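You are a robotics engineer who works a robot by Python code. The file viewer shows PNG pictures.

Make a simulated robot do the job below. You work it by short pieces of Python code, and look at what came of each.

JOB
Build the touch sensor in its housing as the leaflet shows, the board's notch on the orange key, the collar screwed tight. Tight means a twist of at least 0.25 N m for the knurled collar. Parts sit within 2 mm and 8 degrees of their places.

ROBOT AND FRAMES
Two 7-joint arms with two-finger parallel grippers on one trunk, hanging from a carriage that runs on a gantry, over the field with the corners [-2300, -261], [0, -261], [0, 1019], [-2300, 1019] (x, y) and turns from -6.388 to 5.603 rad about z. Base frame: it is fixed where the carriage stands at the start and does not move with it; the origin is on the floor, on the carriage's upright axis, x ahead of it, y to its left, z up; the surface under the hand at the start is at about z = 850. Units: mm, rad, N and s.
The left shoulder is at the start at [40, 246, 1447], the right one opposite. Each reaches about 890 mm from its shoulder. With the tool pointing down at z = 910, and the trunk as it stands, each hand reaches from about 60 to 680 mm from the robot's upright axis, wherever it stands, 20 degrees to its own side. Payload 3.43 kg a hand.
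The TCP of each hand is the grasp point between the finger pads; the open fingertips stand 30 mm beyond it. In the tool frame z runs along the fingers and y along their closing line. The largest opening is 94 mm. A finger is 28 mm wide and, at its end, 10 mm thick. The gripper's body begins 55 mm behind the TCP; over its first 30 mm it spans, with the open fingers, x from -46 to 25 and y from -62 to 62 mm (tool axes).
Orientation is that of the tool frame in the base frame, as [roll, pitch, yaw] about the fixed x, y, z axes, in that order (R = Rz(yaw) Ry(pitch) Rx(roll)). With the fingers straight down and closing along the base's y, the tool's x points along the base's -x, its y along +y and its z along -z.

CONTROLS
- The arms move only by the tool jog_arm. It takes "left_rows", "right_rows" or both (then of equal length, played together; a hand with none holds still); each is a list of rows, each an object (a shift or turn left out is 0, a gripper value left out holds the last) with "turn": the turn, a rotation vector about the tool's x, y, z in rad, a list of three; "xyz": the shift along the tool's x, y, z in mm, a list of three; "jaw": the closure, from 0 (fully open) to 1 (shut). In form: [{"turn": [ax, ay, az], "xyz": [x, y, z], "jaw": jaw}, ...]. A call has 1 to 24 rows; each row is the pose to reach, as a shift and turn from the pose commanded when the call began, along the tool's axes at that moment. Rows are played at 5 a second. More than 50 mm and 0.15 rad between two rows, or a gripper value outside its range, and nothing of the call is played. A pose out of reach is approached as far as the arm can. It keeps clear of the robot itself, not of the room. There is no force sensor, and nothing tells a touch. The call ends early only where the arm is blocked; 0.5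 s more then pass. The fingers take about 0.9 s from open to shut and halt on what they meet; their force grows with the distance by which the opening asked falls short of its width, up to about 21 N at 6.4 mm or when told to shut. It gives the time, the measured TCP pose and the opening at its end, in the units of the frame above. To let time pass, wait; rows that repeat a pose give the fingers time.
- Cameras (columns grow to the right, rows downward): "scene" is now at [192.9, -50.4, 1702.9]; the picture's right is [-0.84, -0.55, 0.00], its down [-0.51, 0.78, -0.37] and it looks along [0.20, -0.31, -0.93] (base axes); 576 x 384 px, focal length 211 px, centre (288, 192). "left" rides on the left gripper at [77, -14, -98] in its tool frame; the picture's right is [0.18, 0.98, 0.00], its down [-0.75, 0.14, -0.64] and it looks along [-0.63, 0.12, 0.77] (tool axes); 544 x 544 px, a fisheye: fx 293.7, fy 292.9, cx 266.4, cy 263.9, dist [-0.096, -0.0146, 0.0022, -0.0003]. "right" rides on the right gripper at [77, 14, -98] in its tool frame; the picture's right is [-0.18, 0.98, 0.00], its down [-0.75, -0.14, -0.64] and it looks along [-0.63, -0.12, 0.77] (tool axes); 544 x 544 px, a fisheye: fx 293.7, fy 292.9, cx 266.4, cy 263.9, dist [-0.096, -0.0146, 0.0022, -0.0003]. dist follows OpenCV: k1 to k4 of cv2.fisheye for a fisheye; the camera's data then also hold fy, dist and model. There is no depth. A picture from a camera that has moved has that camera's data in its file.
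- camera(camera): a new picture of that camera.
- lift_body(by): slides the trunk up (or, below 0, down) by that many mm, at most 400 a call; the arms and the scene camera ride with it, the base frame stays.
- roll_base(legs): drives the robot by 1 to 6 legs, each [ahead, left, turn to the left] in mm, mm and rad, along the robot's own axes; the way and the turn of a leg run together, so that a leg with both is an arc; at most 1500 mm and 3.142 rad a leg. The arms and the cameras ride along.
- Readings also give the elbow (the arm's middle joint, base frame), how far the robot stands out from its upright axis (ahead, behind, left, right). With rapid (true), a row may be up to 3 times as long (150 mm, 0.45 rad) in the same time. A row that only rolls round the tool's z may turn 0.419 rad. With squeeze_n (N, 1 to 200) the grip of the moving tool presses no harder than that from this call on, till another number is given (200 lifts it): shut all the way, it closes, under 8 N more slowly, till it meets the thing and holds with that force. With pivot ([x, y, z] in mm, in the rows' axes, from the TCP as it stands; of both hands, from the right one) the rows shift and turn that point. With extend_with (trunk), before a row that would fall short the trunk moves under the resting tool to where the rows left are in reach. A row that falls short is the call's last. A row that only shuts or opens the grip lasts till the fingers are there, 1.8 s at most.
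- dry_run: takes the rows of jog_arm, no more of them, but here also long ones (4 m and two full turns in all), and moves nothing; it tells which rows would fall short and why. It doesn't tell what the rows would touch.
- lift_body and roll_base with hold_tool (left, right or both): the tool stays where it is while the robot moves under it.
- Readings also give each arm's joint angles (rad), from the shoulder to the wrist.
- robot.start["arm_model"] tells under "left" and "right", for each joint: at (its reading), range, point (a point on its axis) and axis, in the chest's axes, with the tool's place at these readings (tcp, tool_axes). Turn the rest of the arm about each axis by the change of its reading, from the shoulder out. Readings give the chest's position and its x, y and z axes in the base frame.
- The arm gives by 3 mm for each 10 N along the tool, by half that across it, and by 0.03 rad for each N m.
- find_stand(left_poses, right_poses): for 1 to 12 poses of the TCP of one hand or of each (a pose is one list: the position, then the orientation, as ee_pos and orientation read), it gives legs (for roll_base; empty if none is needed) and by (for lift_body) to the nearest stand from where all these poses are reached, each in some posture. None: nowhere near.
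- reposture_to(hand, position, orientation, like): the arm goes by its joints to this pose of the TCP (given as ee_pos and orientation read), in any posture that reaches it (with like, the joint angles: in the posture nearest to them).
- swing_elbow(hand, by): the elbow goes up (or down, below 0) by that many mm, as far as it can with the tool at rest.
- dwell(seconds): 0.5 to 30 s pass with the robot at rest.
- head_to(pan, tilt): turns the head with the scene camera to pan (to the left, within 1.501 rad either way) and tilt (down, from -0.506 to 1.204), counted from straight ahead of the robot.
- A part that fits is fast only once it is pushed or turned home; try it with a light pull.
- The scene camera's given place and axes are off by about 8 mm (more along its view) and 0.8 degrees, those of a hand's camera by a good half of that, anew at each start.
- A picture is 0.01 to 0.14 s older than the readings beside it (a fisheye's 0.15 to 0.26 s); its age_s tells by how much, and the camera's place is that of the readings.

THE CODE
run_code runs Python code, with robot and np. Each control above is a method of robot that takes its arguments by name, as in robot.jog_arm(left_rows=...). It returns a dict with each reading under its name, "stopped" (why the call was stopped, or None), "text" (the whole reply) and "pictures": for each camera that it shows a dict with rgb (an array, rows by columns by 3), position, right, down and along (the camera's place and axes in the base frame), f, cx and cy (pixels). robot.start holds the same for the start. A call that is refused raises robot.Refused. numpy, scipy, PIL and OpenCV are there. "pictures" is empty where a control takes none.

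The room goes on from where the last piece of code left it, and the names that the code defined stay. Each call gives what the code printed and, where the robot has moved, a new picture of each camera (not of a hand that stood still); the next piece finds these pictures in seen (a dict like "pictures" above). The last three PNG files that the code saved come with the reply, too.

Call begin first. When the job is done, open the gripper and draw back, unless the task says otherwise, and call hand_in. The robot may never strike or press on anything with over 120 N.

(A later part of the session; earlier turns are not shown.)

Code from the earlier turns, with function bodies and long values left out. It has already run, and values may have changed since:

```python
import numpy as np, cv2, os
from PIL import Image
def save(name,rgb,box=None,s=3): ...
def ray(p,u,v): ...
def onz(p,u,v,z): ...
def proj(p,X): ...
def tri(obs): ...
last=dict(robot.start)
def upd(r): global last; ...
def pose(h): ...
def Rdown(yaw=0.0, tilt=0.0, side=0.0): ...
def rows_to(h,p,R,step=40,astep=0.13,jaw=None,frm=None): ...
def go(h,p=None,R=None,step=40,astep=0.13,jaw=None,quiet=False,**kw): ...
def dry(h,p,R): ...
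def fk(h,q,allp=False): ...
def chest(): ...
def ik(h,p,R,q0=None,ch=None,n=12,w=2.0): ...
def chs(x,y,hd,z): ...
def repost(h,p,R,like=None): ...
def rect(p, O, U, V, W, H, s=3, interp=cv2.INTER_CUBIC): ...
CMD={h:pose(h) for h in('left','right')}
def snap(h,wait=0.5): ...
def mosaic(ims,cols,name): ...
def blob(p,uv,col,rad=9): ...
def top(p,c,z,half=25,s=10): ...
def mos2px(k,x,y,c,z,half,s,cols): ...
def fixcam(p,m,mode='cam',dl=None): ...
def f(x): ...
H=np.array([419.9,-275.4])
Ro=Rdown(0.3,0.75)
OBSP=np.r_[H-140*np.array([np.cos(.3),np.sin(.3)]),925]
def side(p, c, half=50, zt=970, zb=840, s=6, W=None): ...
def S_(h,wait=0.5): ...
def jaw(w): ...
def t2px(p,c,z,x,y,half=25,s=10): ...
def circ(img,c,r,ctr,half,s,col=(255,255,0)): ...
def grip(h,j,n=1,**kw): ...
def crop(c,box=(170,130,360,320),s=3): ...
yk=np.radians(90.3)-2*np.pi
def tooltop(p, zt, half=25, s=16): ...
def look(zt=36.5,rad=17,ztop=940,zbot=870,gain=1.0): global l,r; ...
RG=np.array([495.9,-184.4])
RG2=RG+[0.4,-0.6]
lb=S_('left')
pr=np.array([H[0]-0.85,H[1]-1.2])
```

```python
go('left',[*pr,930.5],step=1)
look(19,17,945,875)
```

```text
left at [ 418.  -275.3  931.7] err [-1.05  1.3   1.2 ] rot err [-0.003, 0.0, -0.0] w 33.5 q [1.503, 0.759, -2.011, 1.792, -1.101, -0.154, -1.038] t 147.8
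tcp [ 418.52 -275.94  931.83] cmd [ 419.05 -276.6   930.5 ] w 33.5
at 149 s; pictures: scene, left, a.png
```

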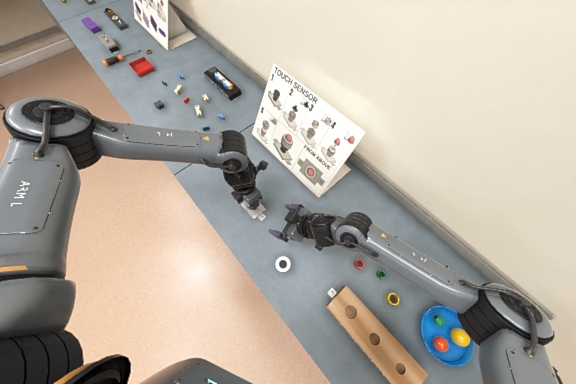

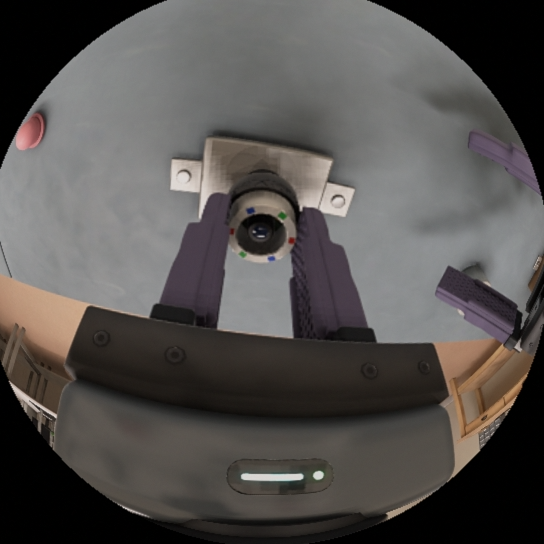

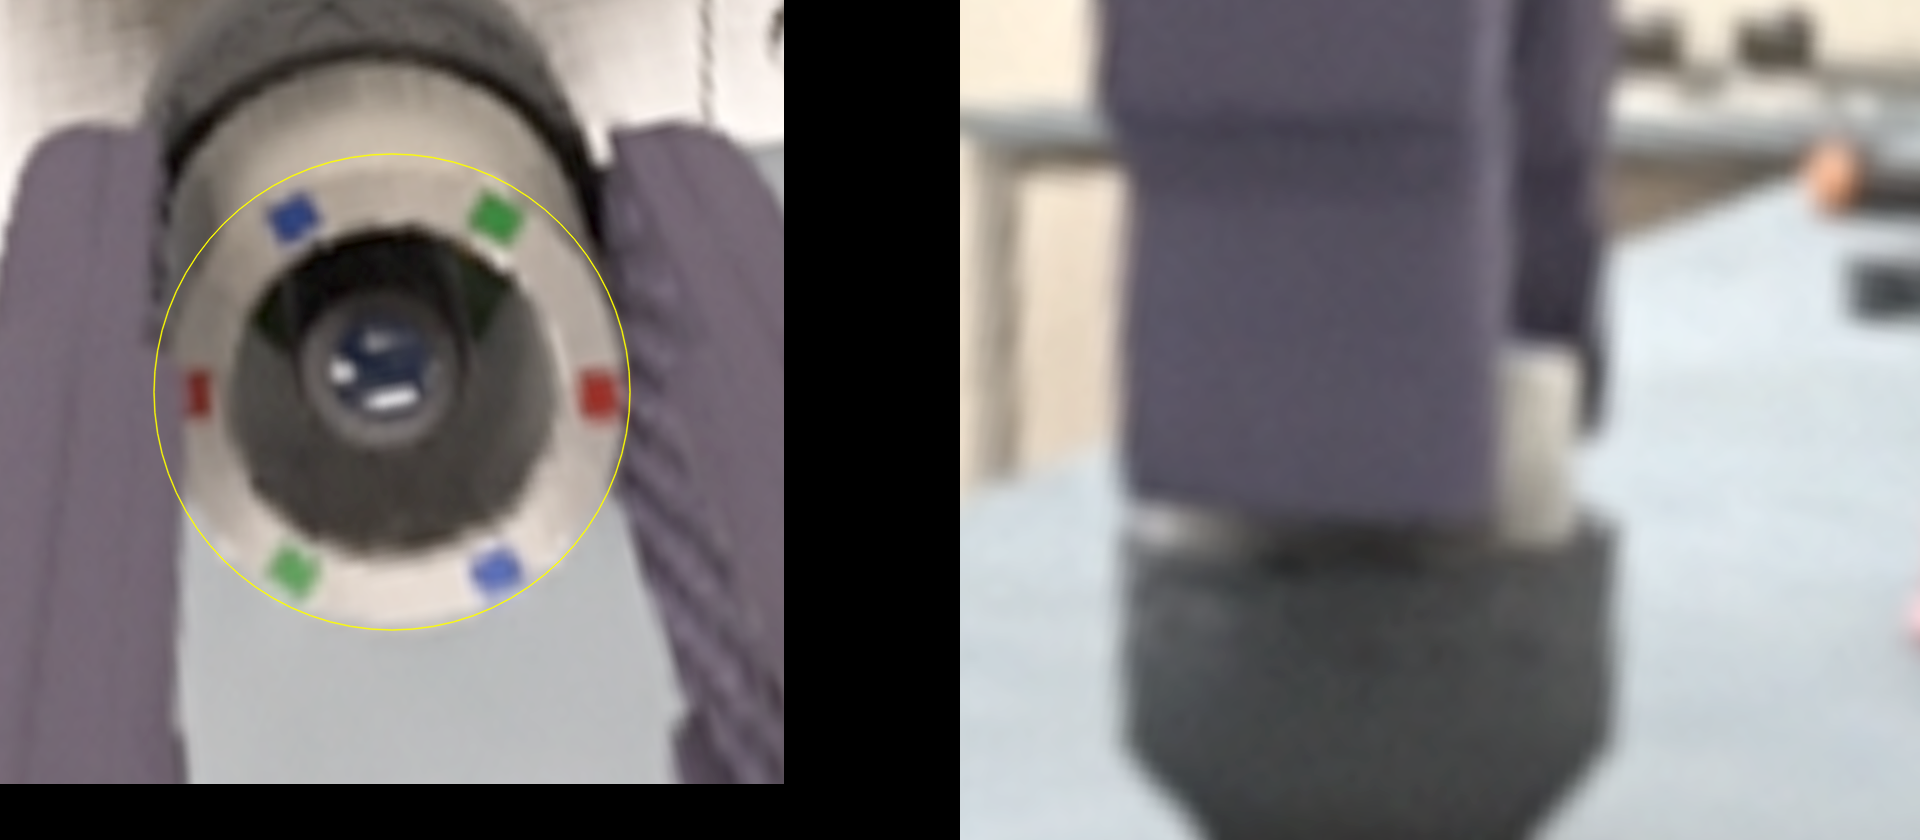

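```python
go('left',[*pr,931.2],step=1,quiet=True)
grip('left',jaw(48),3)
go('left',[*pr,975],step=10,quiet=True)
r=S_('right'); rRing=r
go('left',[H[0],H[1]+55,965],Rdown(yk),jaw=jaw(60),quiet=True); l=S_('left')
mosaic([top(l,H,912,25,12),side(r,H,30,930,880,12)],2,'a.png')
G=np.array([615,-320.]); GV=[]
go('left',[540,-280,985],Rdown(-3.0),quiet=True)
for yaw in(-3.0,-1.57):
    go('left',[*G,935],Rdown(yaw)); GV.append(S_('left'))
mosaic([top(c,G,852,30,12) for c in GV],2,'b.png')
```

```text
left width 48.6 [418.0, -275.2, 931.6]
left at [ 615.2 -320.4  933.1] err [ 0.2 -0.4 -1.9] rot err [-0.001, 0.002, 0.0] w 59.9 q [1.464, 0.733, -1.913, 1.098, -1.166, 0.115, 0.065] t 158.3
left at [ 613.9 -320.7  935.2] err [-1.1 -0.7  0.2] rot err [-0.005, -0.003, -0.002] w 59.9 q [1.314, 0.75, -1.609, 1.044, -1.288, -0.056, 1.381] t 161.4
at 162 s; pictures: scene, left, a.png, b.png
```

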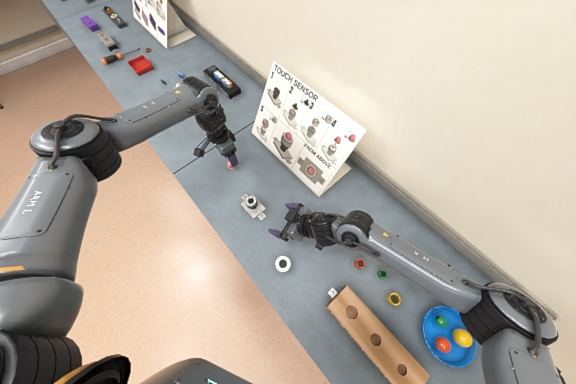

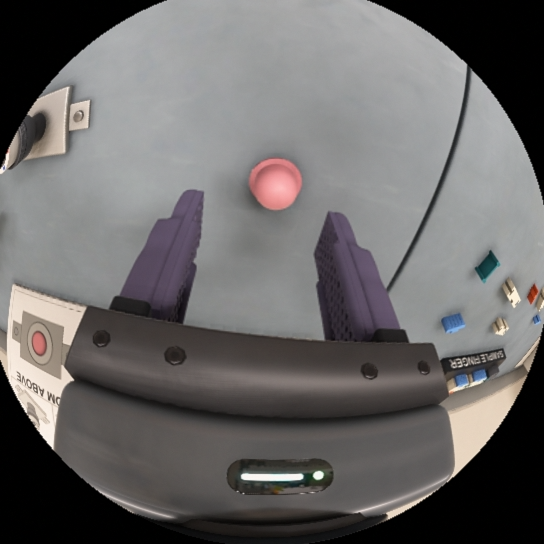

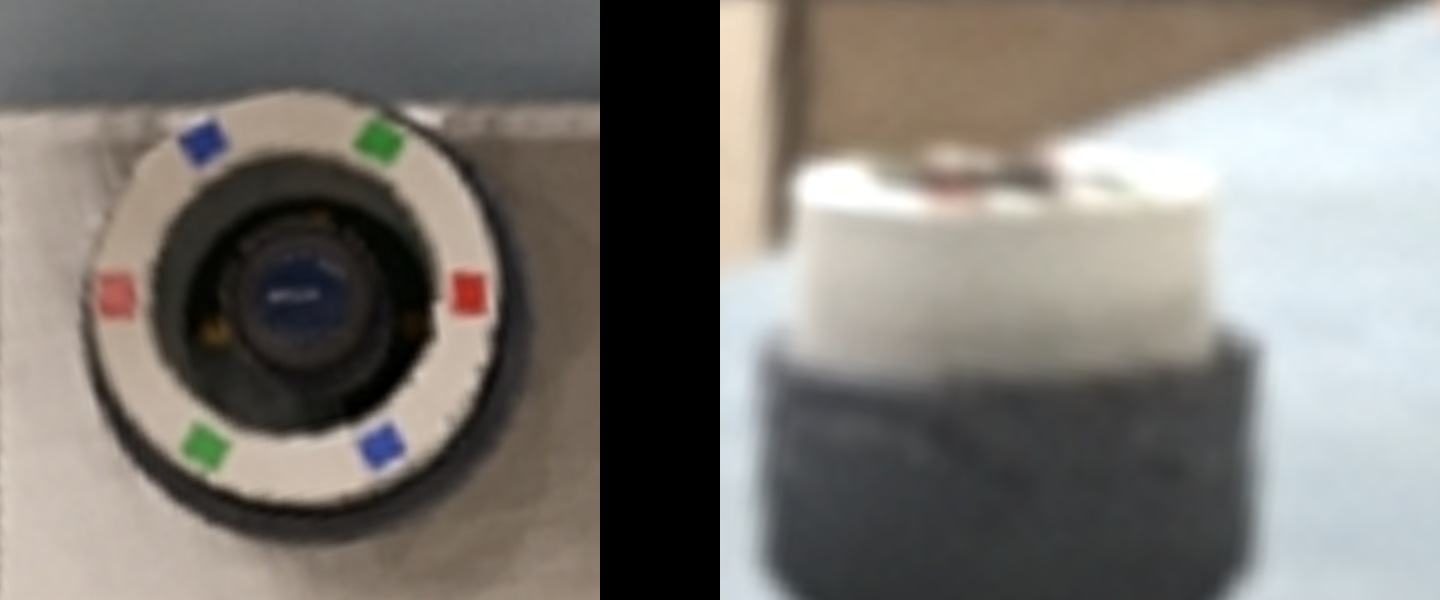

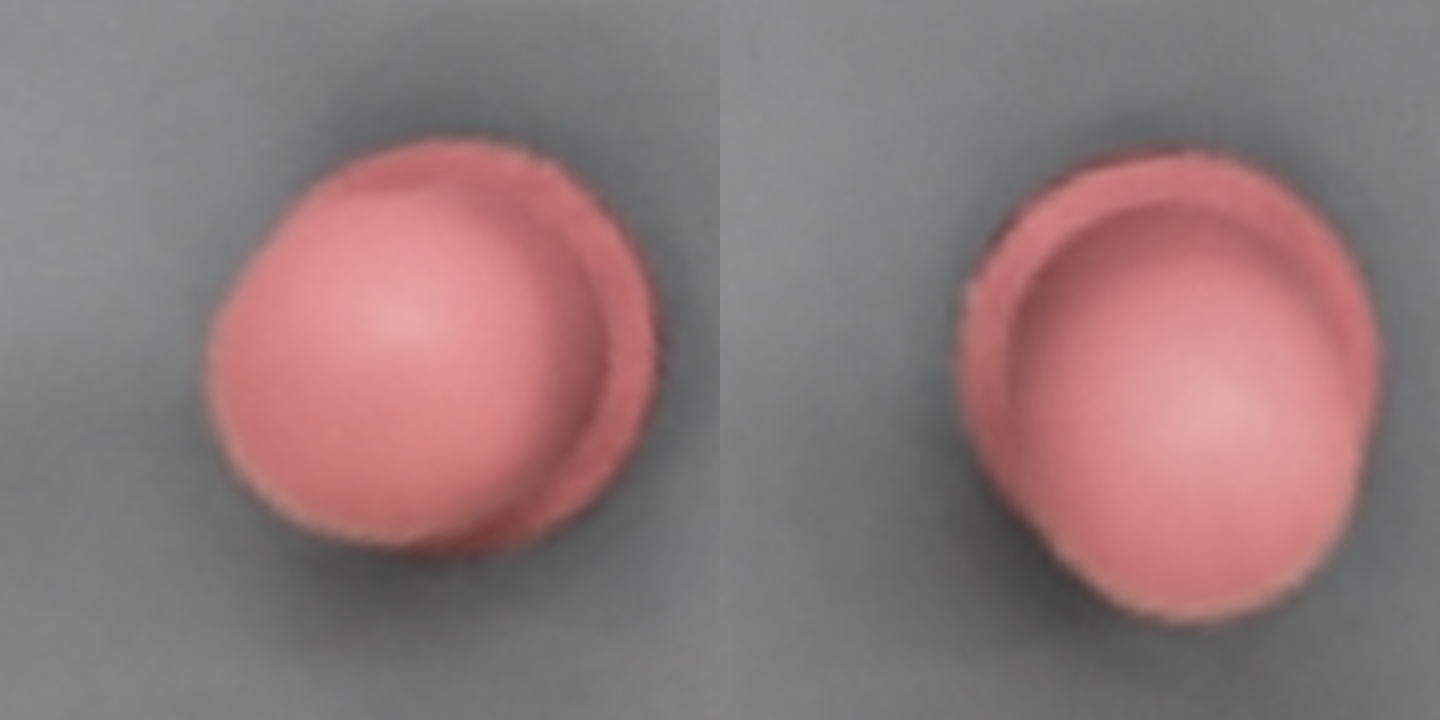

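```python
G=np.array([622.6,-319.5])
go('left',[*G,935],Rdown(-3.0),quiet=True)
go('left',[*G,886.5],step=10)
la=S_('left'); print(la['tcp2'])
t=top(la,G,852.5,25,14); circ(t,la['tcp2'][:2],17.5,G,25,14); Image.fromarray(t).save('a.png')
```

```text
left at [ 621.3 -319.   887.3] err [-1.3  0.5  0.8] rot err [-0.002, -0.001, -0.002] w 59.9 q [1.349, 0.67, -1.901, 0.941, -1.086, 0.122, -0.007] t 166.1
[ 622.41 -319.45  886.76]
at 167 s; pictures: scene, left, a.png
```

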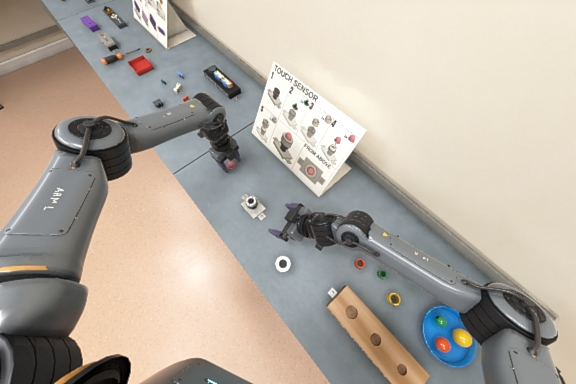

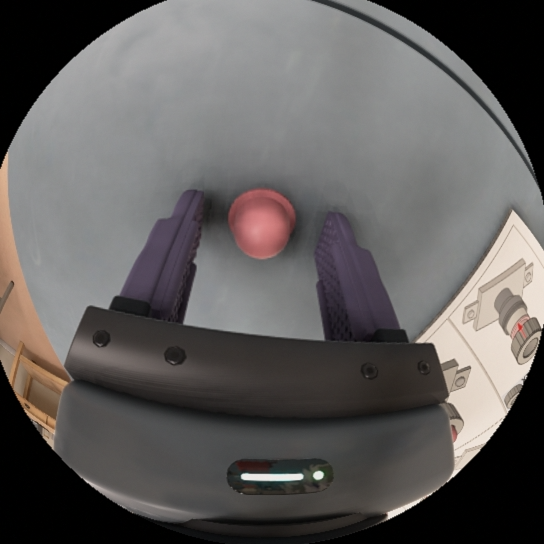

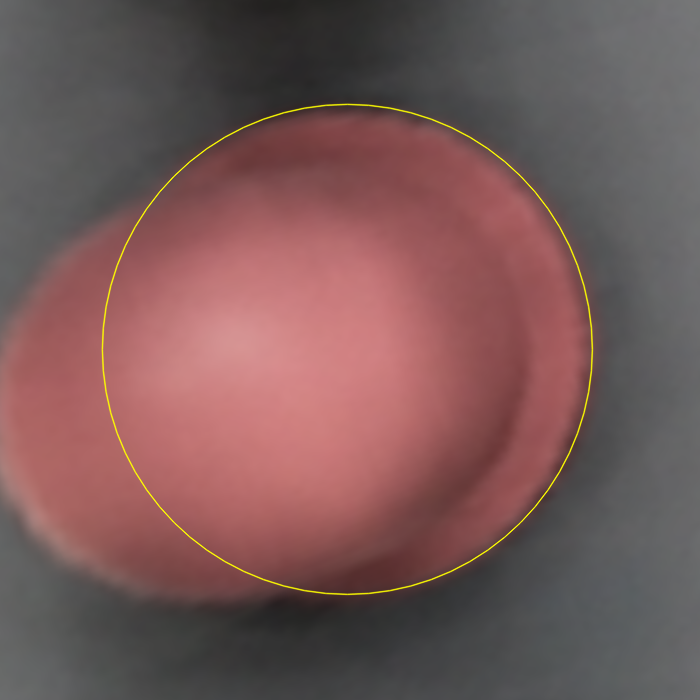

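```python
grip('left',1,1,squeeze_n=6); upd(robot.dwell(seconds=1.0)); print(last['left_width'])
go('left',[*G,905],step=8,quiet=True)
lb=S_('left'); print(last['left_width'])
assert 20<last['left_width']<30
go('left',[*G,985],step=20,quiet=True)
go('left',[*H,985],Rdown(yk),step=20,quiet=True)
go('left',[H[0]-0.7,H[1]-0.5,962],step=6)
look(33.5,17.5,955,885)
```

```text
left width 26.1 [621.7, -318.9, 887.8]
26.1
26.1
left at [ 419.8 -276.   961.7] err [ 0.6 -0.1 -0.3] rot err [-0.0, 0.002, 0.002] w 26.1 q [1.574, 0.785, -1.991, 1.854, -1.168, -0.11, -0.998] t 177.9
tcp [ 419.53 -276.43  961.98] cmd [ 419.2 -275.9  962. ] w 26.1
at 179 s; pictures: scene, left, a.png
```

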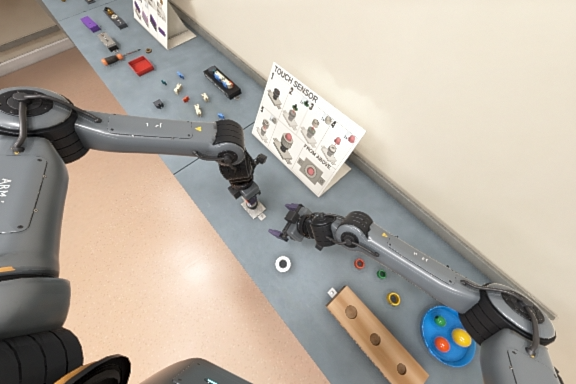

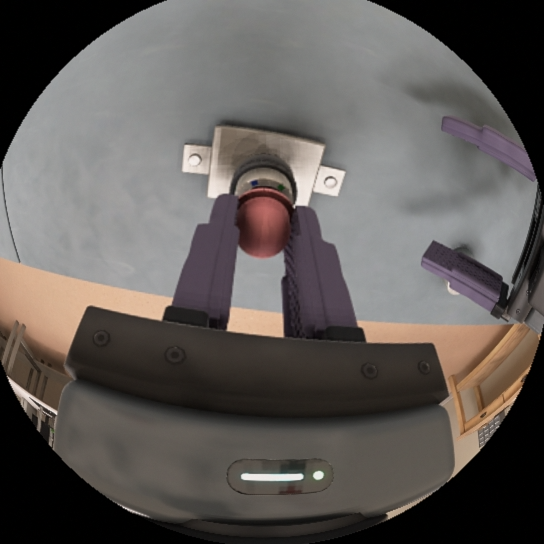

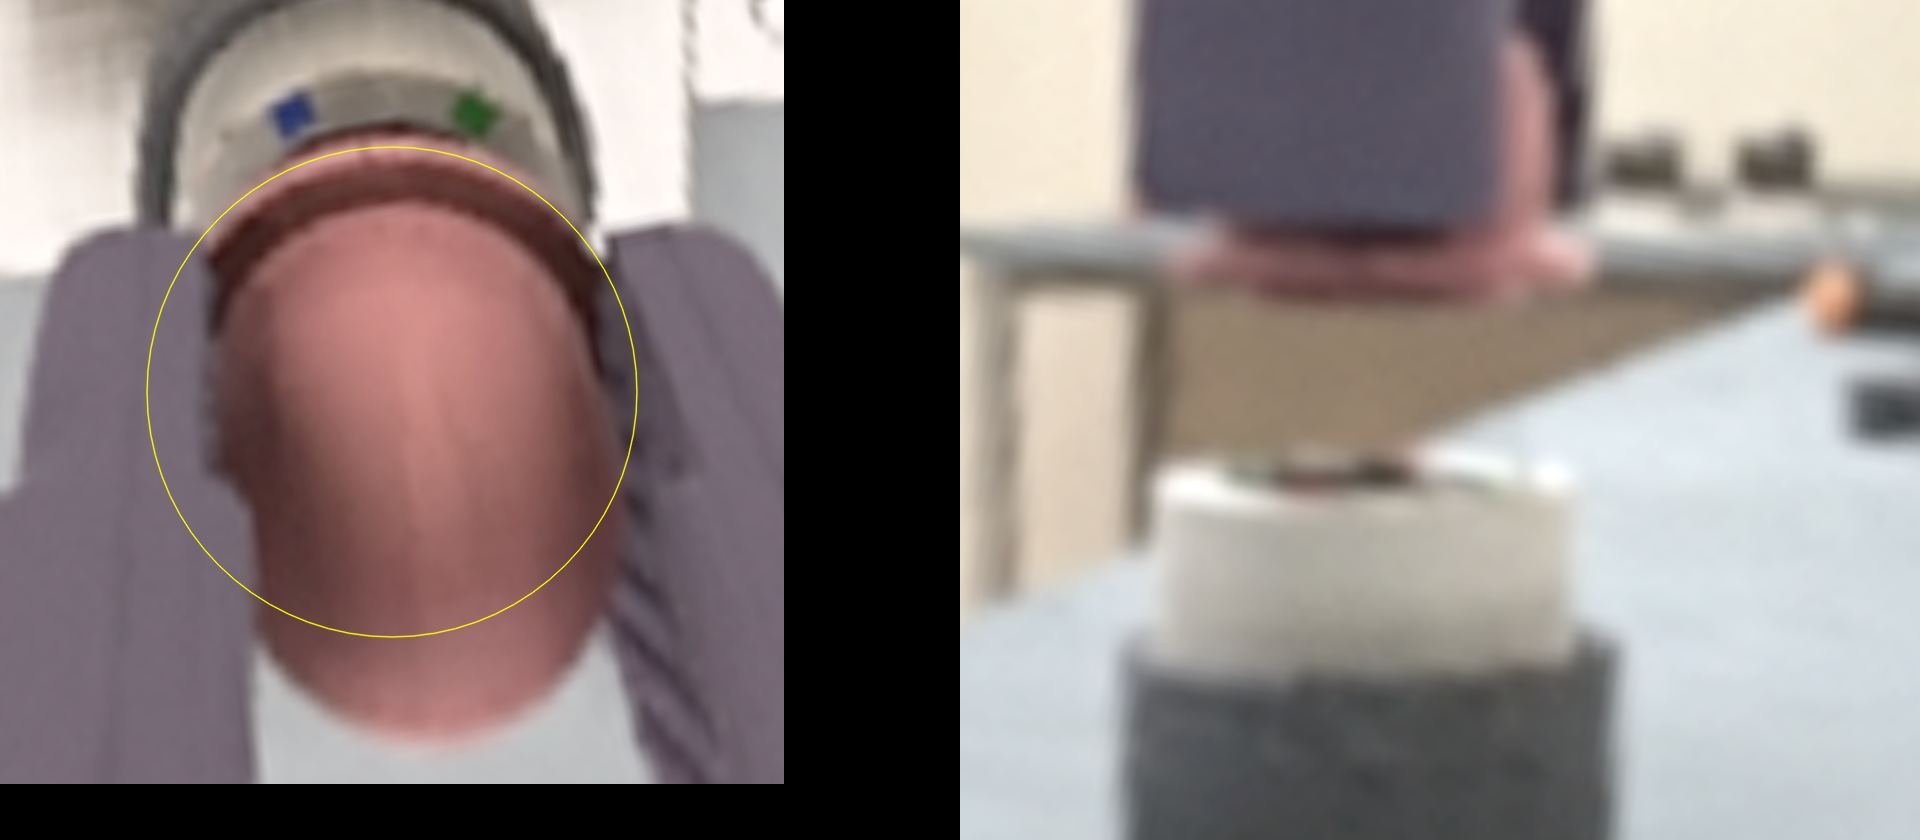

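```python
pg=np.array([H[0]-1.1,H[1]+0.7])
go('left',[*pg,949.5],step=3)
look(38,17,955,885)
```

```text
left at [ 417.9 -274.2  949.5] err [-0.9  0.5  0. ] rot err [-0.002, 0.001, 0.002] w 26.1 q [1.548, 0.777, -1.998, 1.838, -1.145, -0.127, -1.009] t 180.2
tcp [ 418.13 -274.37  949.89] cmd [ 418.8 -274.7  949.5] w 26.1
at 181 s; pictures: scene, left, a.png
```

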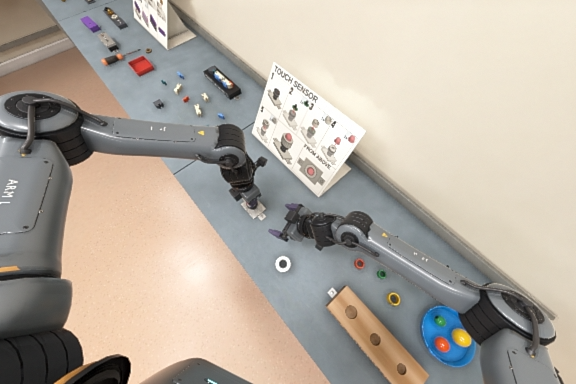

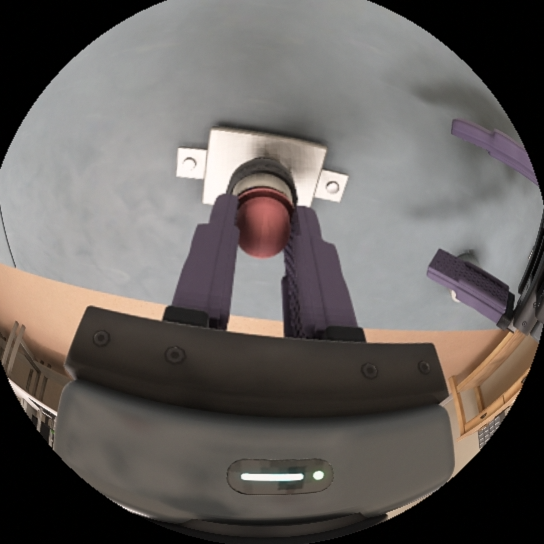

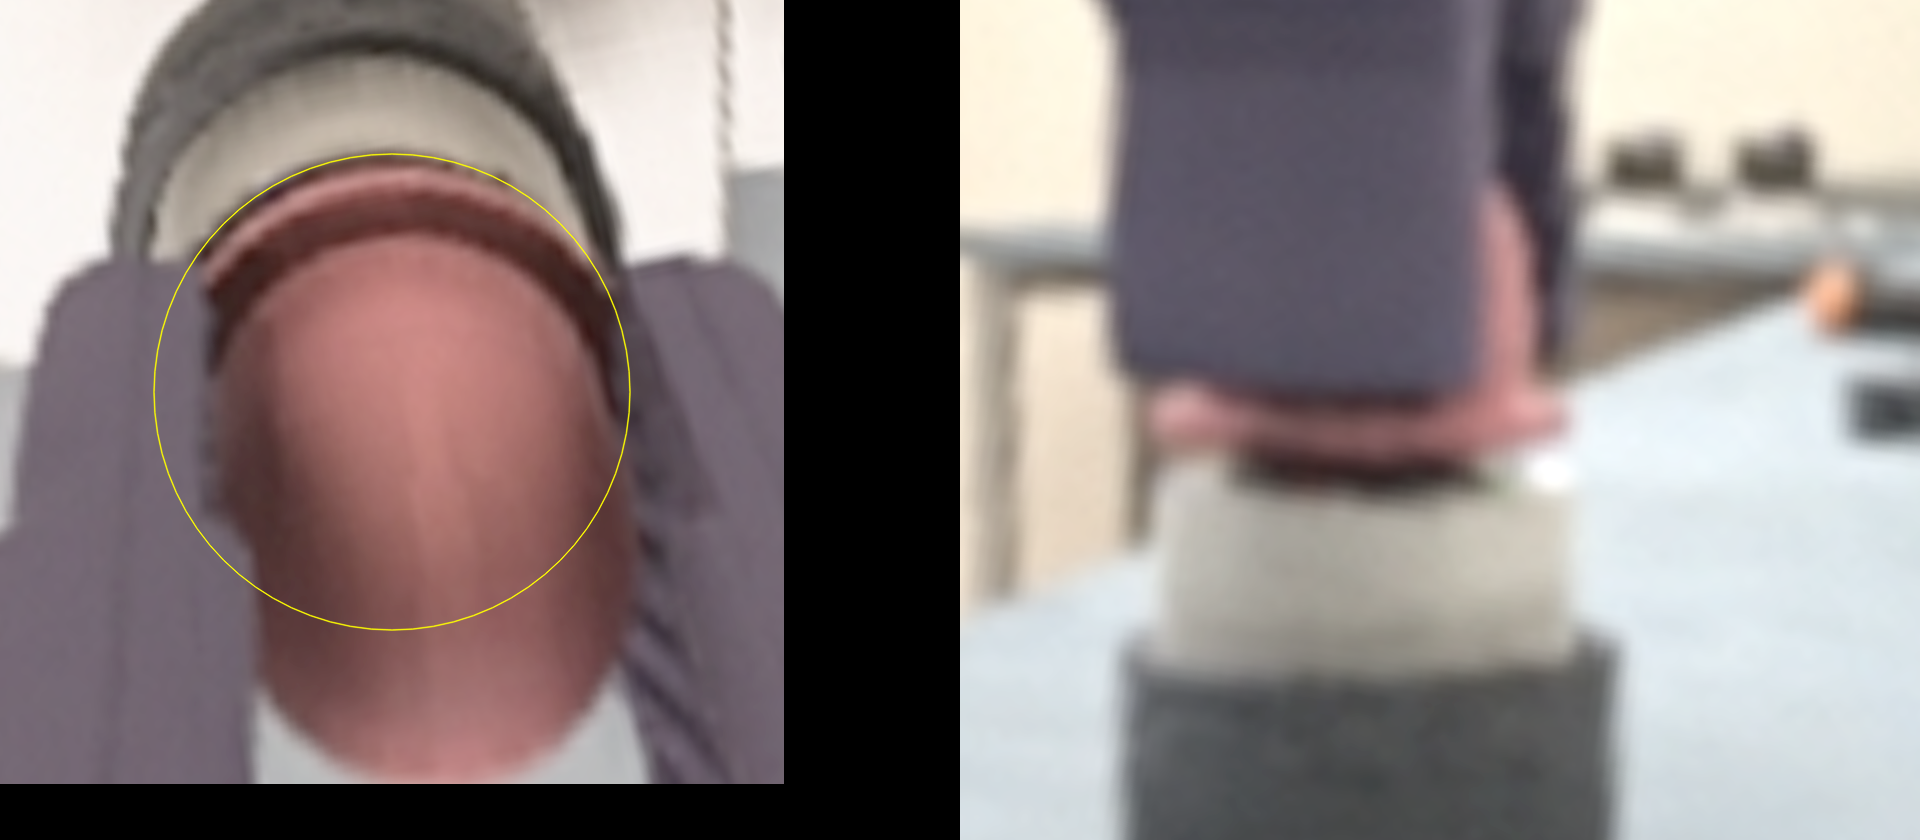

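```python
pg=pg+[0.6,-0.4]
go('left',[*pg,948.5],step=1,quiet=True)
go('left',[*pg,945.3],step=1)
look(34,17,955,885)
```

```text
left at [ 419.7 -275.7  944.8] err [ 0.3 -0.6 -0.5] rot err [-0.0, 0.002, 0.002] w 26.1 q [1.541, 0.775, -2.0, 1.826, -1.138, -0.129, -1.016] t 182.8
tcp [ 419.98 -275.69  945.46] cmd [ 419.4 -275.1  945.3] w 26.1
at 184 s; pictures: scene, left, a.png
```

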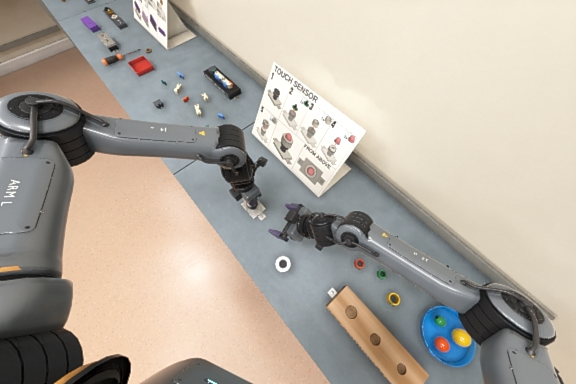

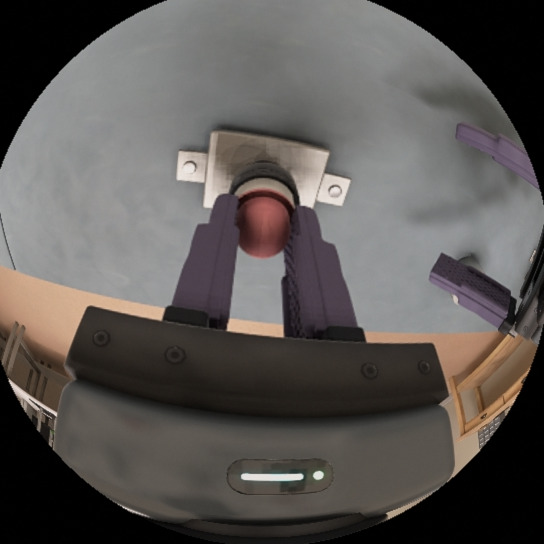

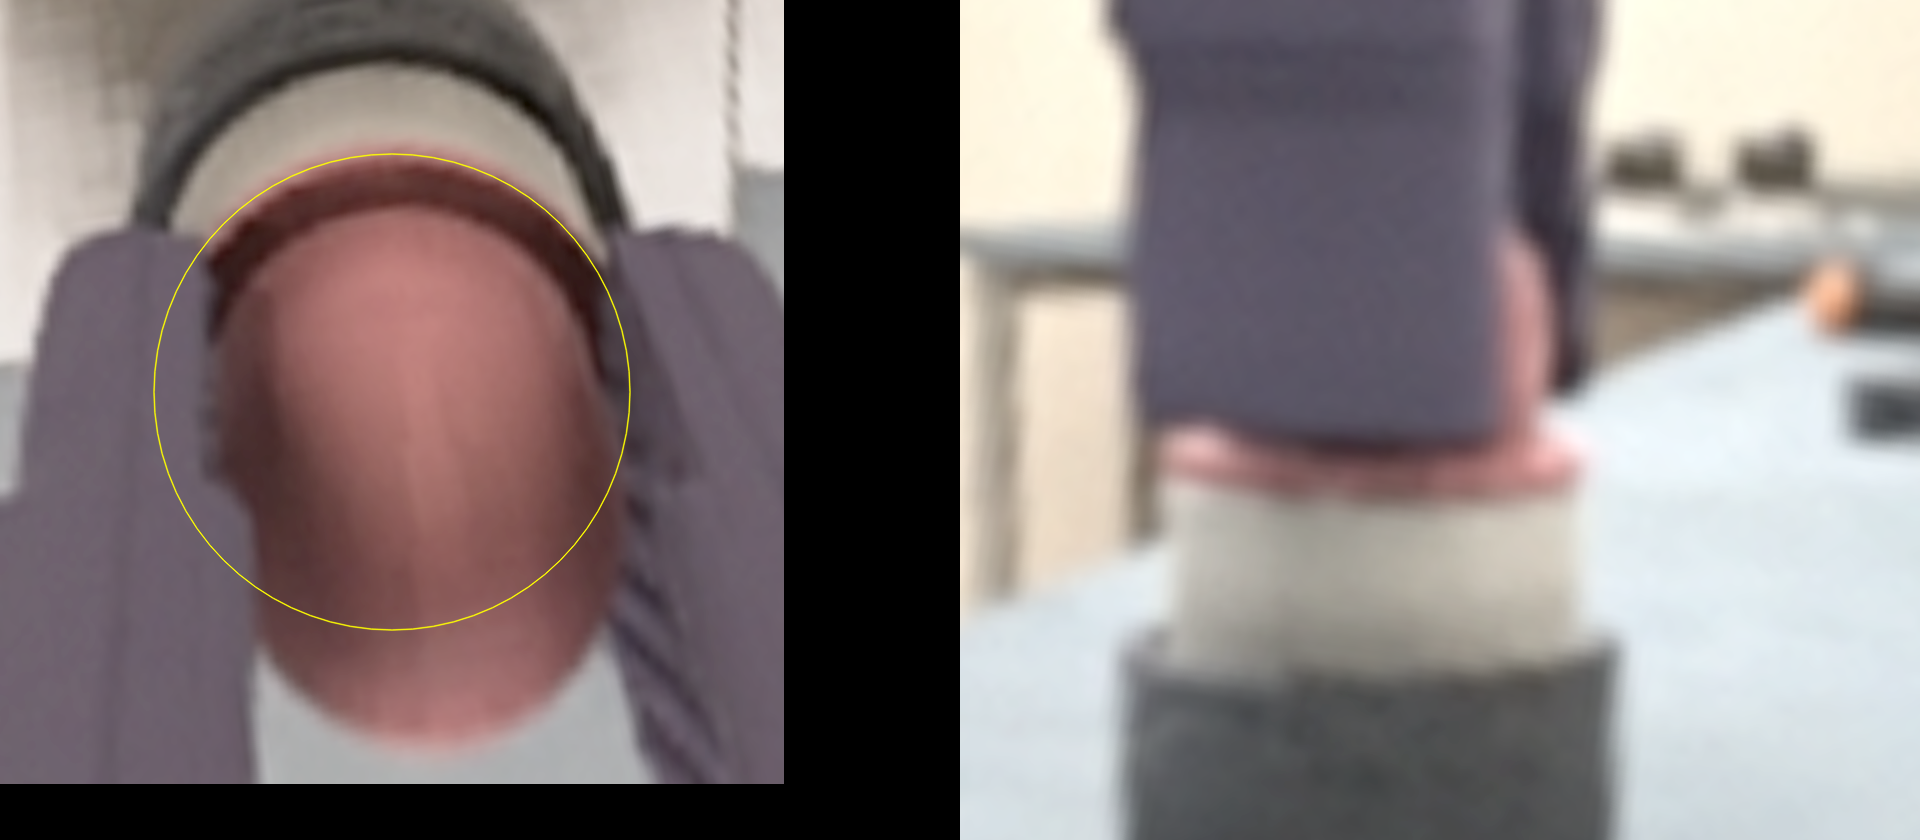

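```python
pg=pg+[-0.1,0.3]
go('left',[*pg,945.3],step=1,quiet=True)
grip('left',jaw(44),3)
go('left',[*pg,995],step=8,quiet=True)
r=S_('right'); rGel=r
go('left',[H[0],H[1]+55,985],Rdown(yk),jaw=jaw(80),quiet=True); l=S_('left')
t=top(l,H,914,25,14); circ(t,H,17,H,25,14)
mosaic([t,side(r,H,30,950,880,12)],2,'a.png')
```

```text
left width 44.0 [419.9, -275.9, 945.5]
at 189 s; pictures: scene, left, a.png
```

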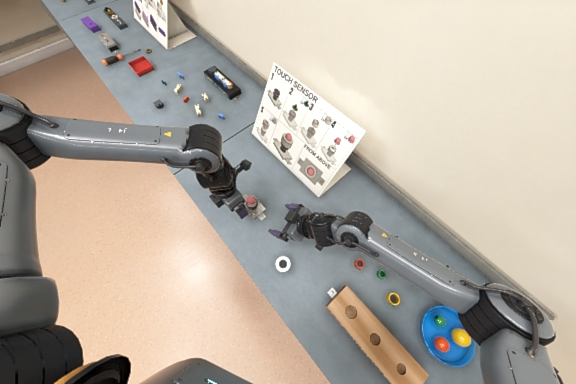

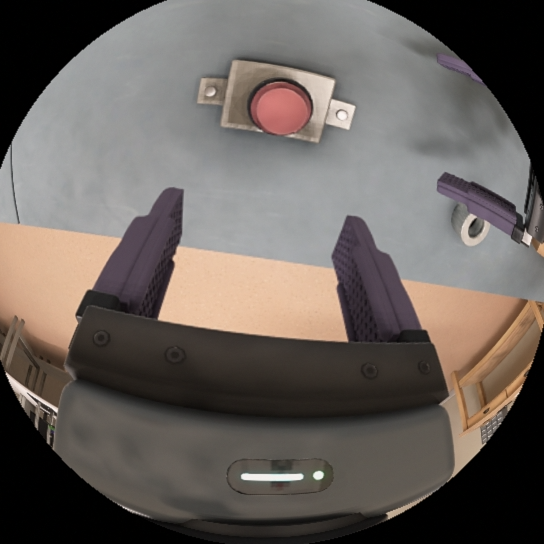

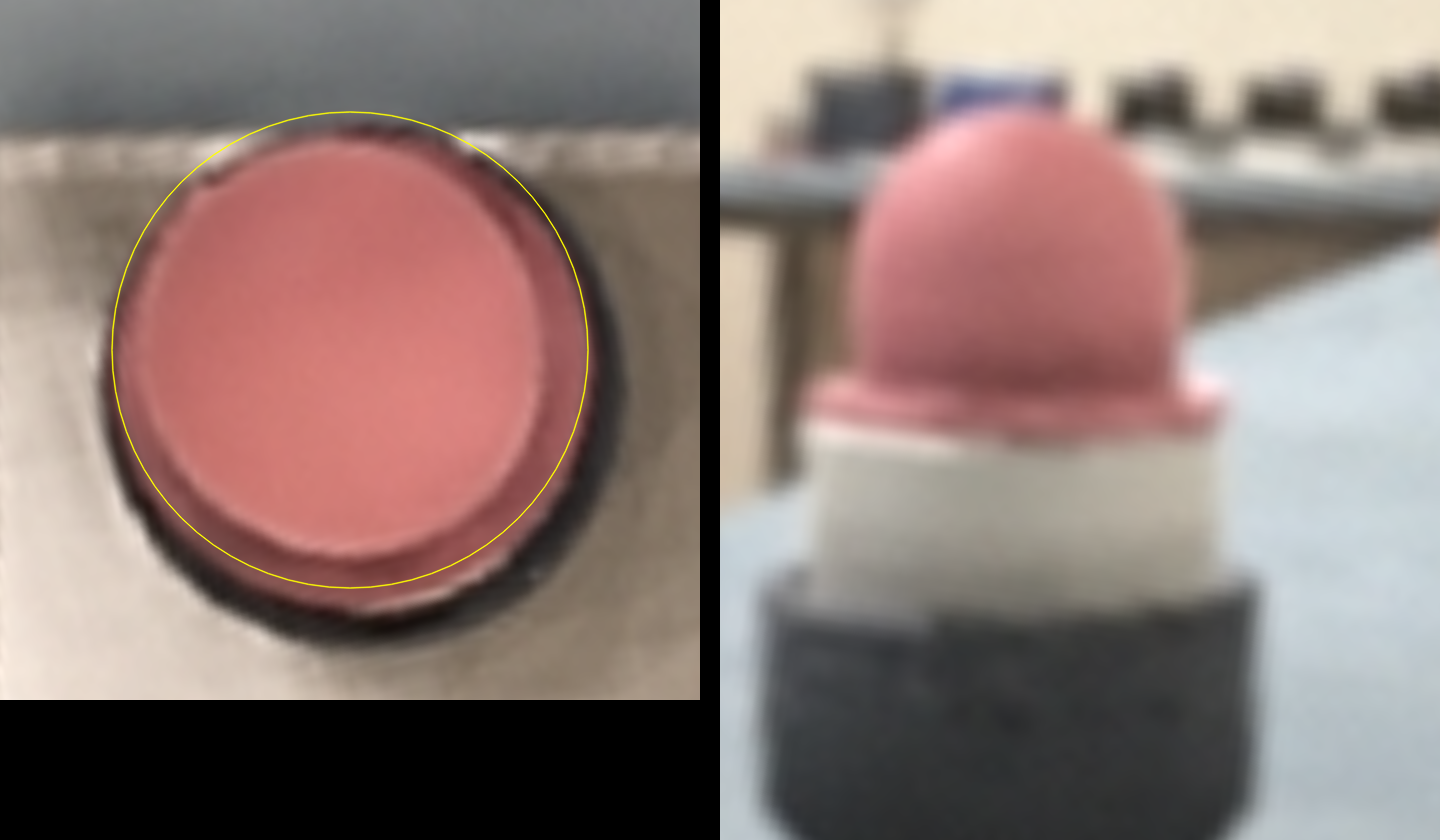

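```python
go('right',OBSP+[0,0,60],Ro,quiet=True)
go('right',[130,-410,1030],Ro)
go('left',[400,-215,1010],Rdown(-3.4),quiet=True)
C0=np.array([187,-220.]); CV=[]
dry('left',[*C0,950],Rdown(-3.4))
go('left',[*C0,1000],Rdown(-3.4),quiet=True)
go('left',[*C0,950],Rdown(-3.4)); CV.append(S_('left'))
go('left',[*C0,950],Rdown(-4.9)); CV.append(S_('left'))
mosaic([top(c,C0,876,40,10) for c in CV],2,'a.png')
```

```text
right at [ 131.2 -409.2 1029.8] err [ 1.2  0.8 -0.2] rot err [-0.0, -0.003, 0.001] w 93.9 q [1.117, 0.918, -1.445, 2.049, -0.768, -0.063, 1.121] t 191.6
every row is in reach
left at [ 188.8 -221.1  948.8] err [ 1.8 -1.1 -1.2] rot err [-0.003, -0.003, 0.002] w 80.1 q [1.534, 0.271, -2.058, 2.147, -1.166, -0.297, 1.089] t 196.7
left at [ 186.6 -220.7  949.6] err [-0.4 -0.7 -0.4] rot err [-0.001, 0.001, -0.005] w 80.1 q [1.656, 0.19, -2.187, 2.162, -1.012, -0.244, -0.37] t 199.9
at 200 s; pictures: scene, right, left, a.png
```

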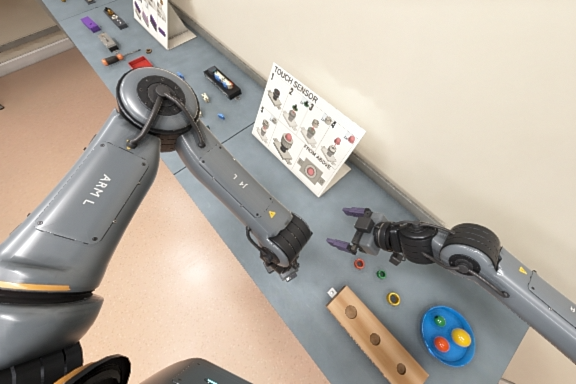

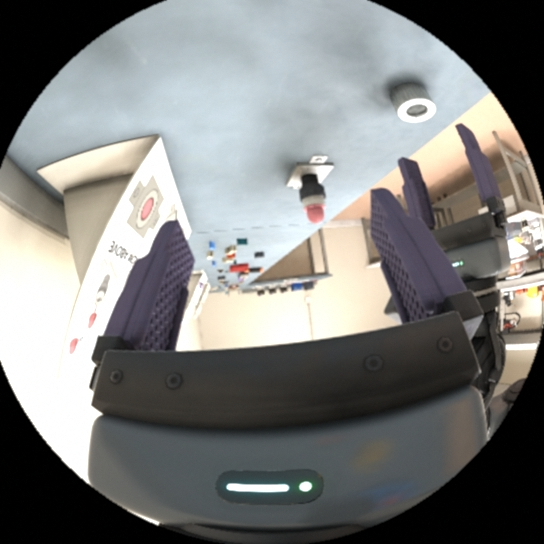

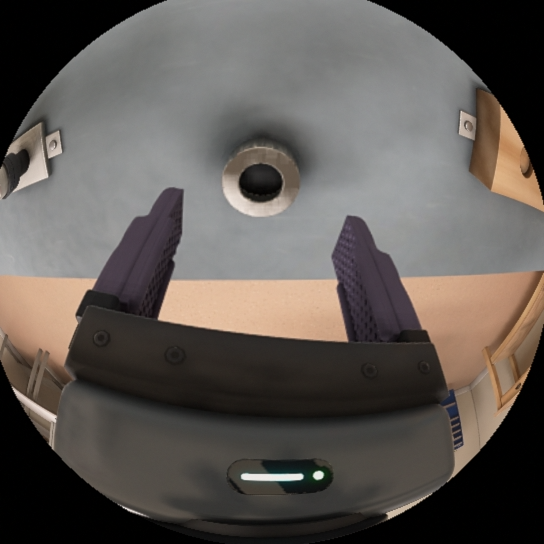

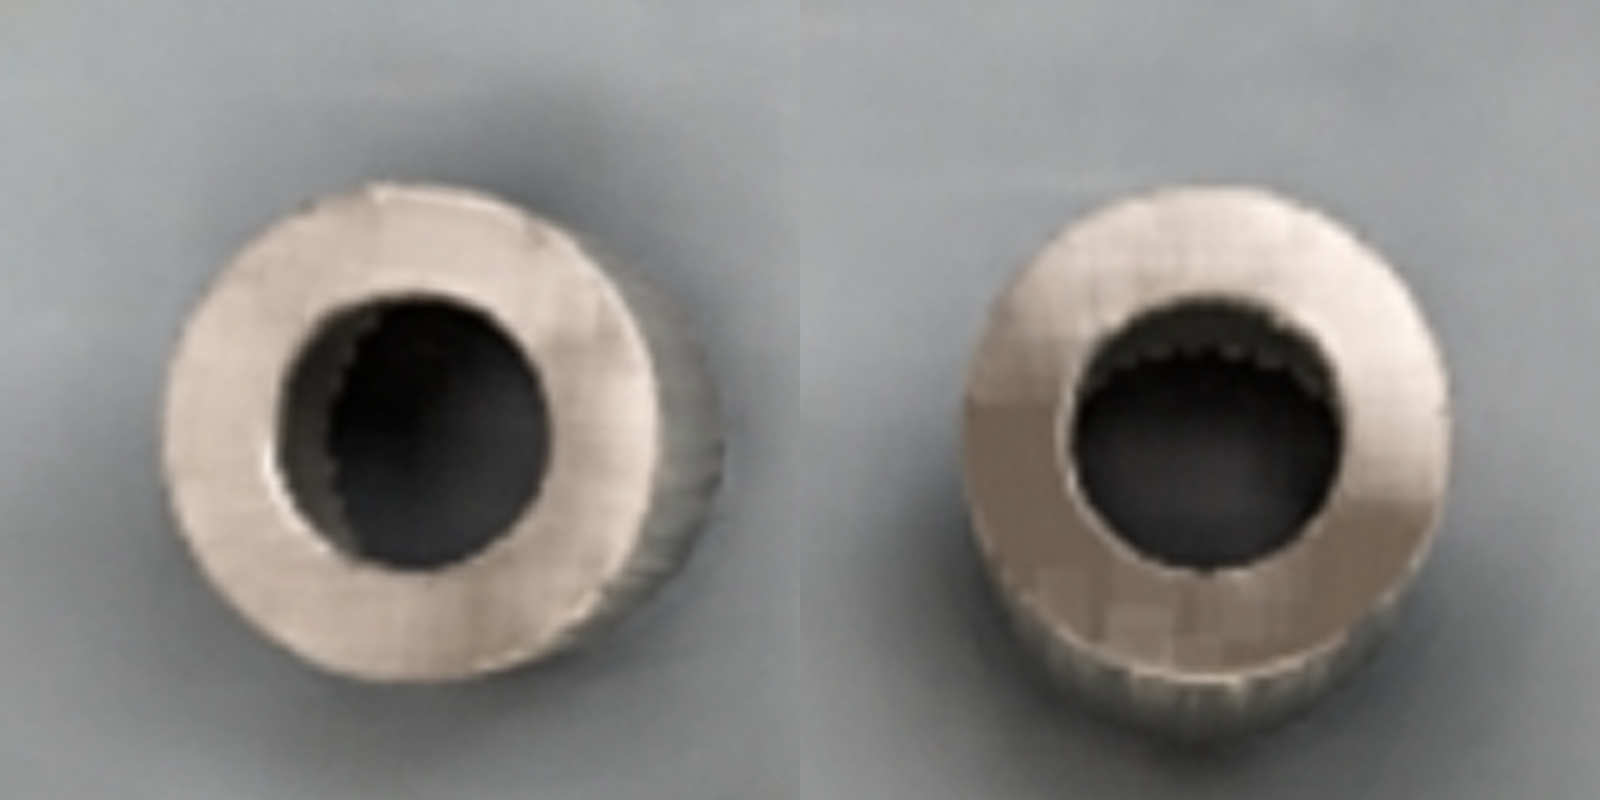

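```python
C1=np.array([188.0,-223.2])
go('left',[*C1,940],Rdown(-3.4),quiet=True)
go('left',[*C1,886],step=10)
l=S_('left'); print(l['tcp2'])
t=tooltop(l,10,32,14); circ(t,[0,0],24.5,[0,0],32,14); circ(t,[0,0],14,[0,0],32,14); Image.fromarray(t).save('a.png')
```

```text
left at [ 187.8 -223.8  886.7] err [-0.2 -0.6  0.7] rot err [-0.001, 0.002, -0.005] w 80.1 q [1.408, 0.25, -2.14, 1.995, -1.061, -0.384, 0.949] t 204.7
[ 188.38 -223.64  886.54]
at 205 s; pictures: scene, left, a.png
```

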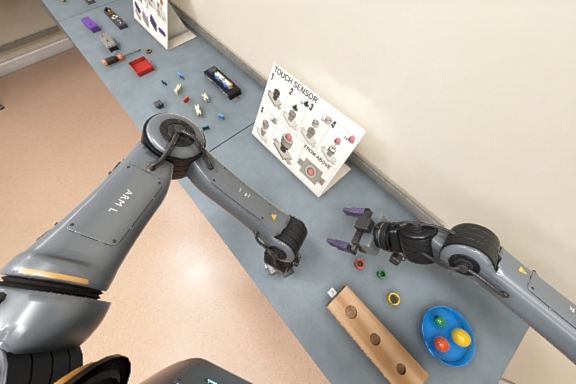

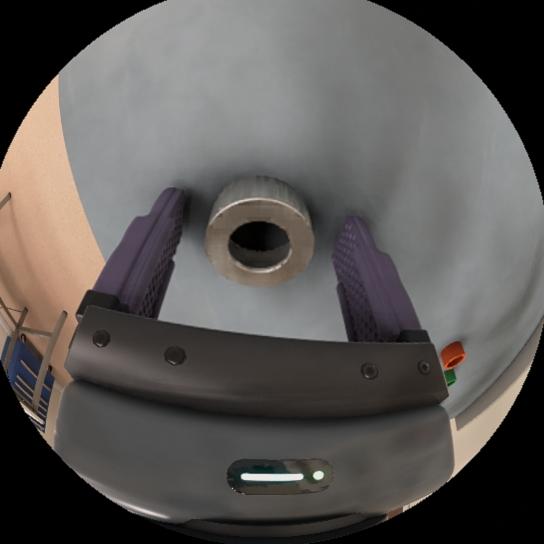

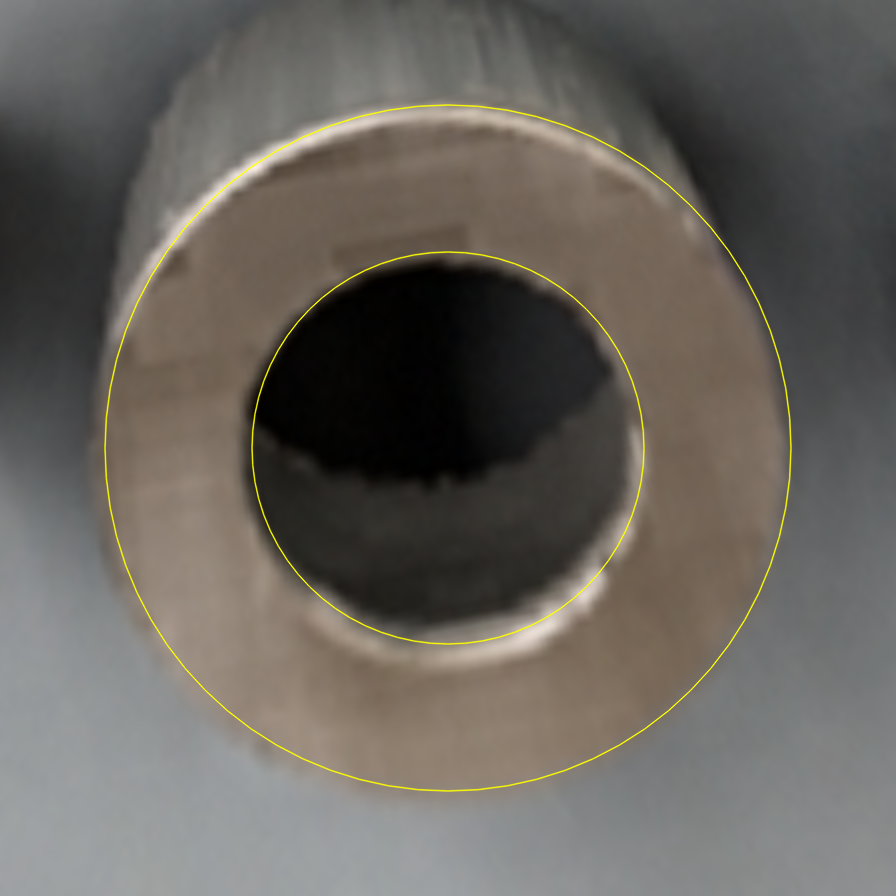

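```python
C2=C1+CMD['left'][1].apply([-0.5,-0.5,0])[:2]
go('left',[*C2,886],step=1,quiet=True)
grip('left',1,1,squeeze_n=7); robot.dwell(seconds=0.8)
grip('left',1,2,squeeze_n=16)
go('left',[*C2,905],step=8,quiet=True); lb=S_('left'); print(last['left_width'])
assert 44<last['left_width']<52
go('left',[*C2,1000],step=20,quiet=True)
go('left',[*H,1000],Rdown(-2.84),step=25)
go('right',OBSP+[0,0,60],Ro,quiet=True)
go('right',OBSP,Ro,step=20)
go('left',[H[0]-0.3,H[1],981],step=5)
def look2(zt=10,ztop=975,zbot=875,name='a.png'):
    global l,r
    l=S_('left'); r=S_('right'); print('tcp',l['tcp2'],'cmd',CMD['left'][0],'w',last['left_width'])
    t=tooltop(l,zt,32,12); t=(255*(t/255.)**0.7).astype(np.uint8); circ(t,[0,0],24.5,[0,0],32,12)
    s=side(r,H,45,ztop,zbot,10); s=(255*(s/255.)**0.8).astype(np.uint8)
    mosaic([t,s],2,name)
look2()
```

```text
left width 49.2 [188.5, -224.4, 885.7]
left width 48.7 [188.5, -224.4, 885.7]
48.8
left at [ 420.2 -275.8 1001.3] err [ 0.3 -0.4  1.3] rot err [-0.002, 0.0, -0.003] w 48.8 q [1.712, 0.789, -2.049, 1.918, -1.182, -0.033, 0.918] t 215.1
right at [ 287.6 -316.6  924. ] err [ 1.45  0.17 -1.  ] rot err [0.002, -0.002, 0.004] w 93.9 q [0.976, 0.38, -1.581, 1.662, -0.588, -0.3, 1.056] t 217.6
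left at [ 420.8 -276.   982. ] err [ 1.2 -0.6  1. ] rot err [-0.001, -0.001, -0.004] w 48.8 q [1.667, 0.777, -2.061, 1.89, -1.148, -0.065, 0.902] t 218.6
tcp [ 420.08 -275.73  981.41] cmd [ 419.6 -275.4  981. ] w 48.8
at 220 s; pictures: scene, right, left, a.png
```

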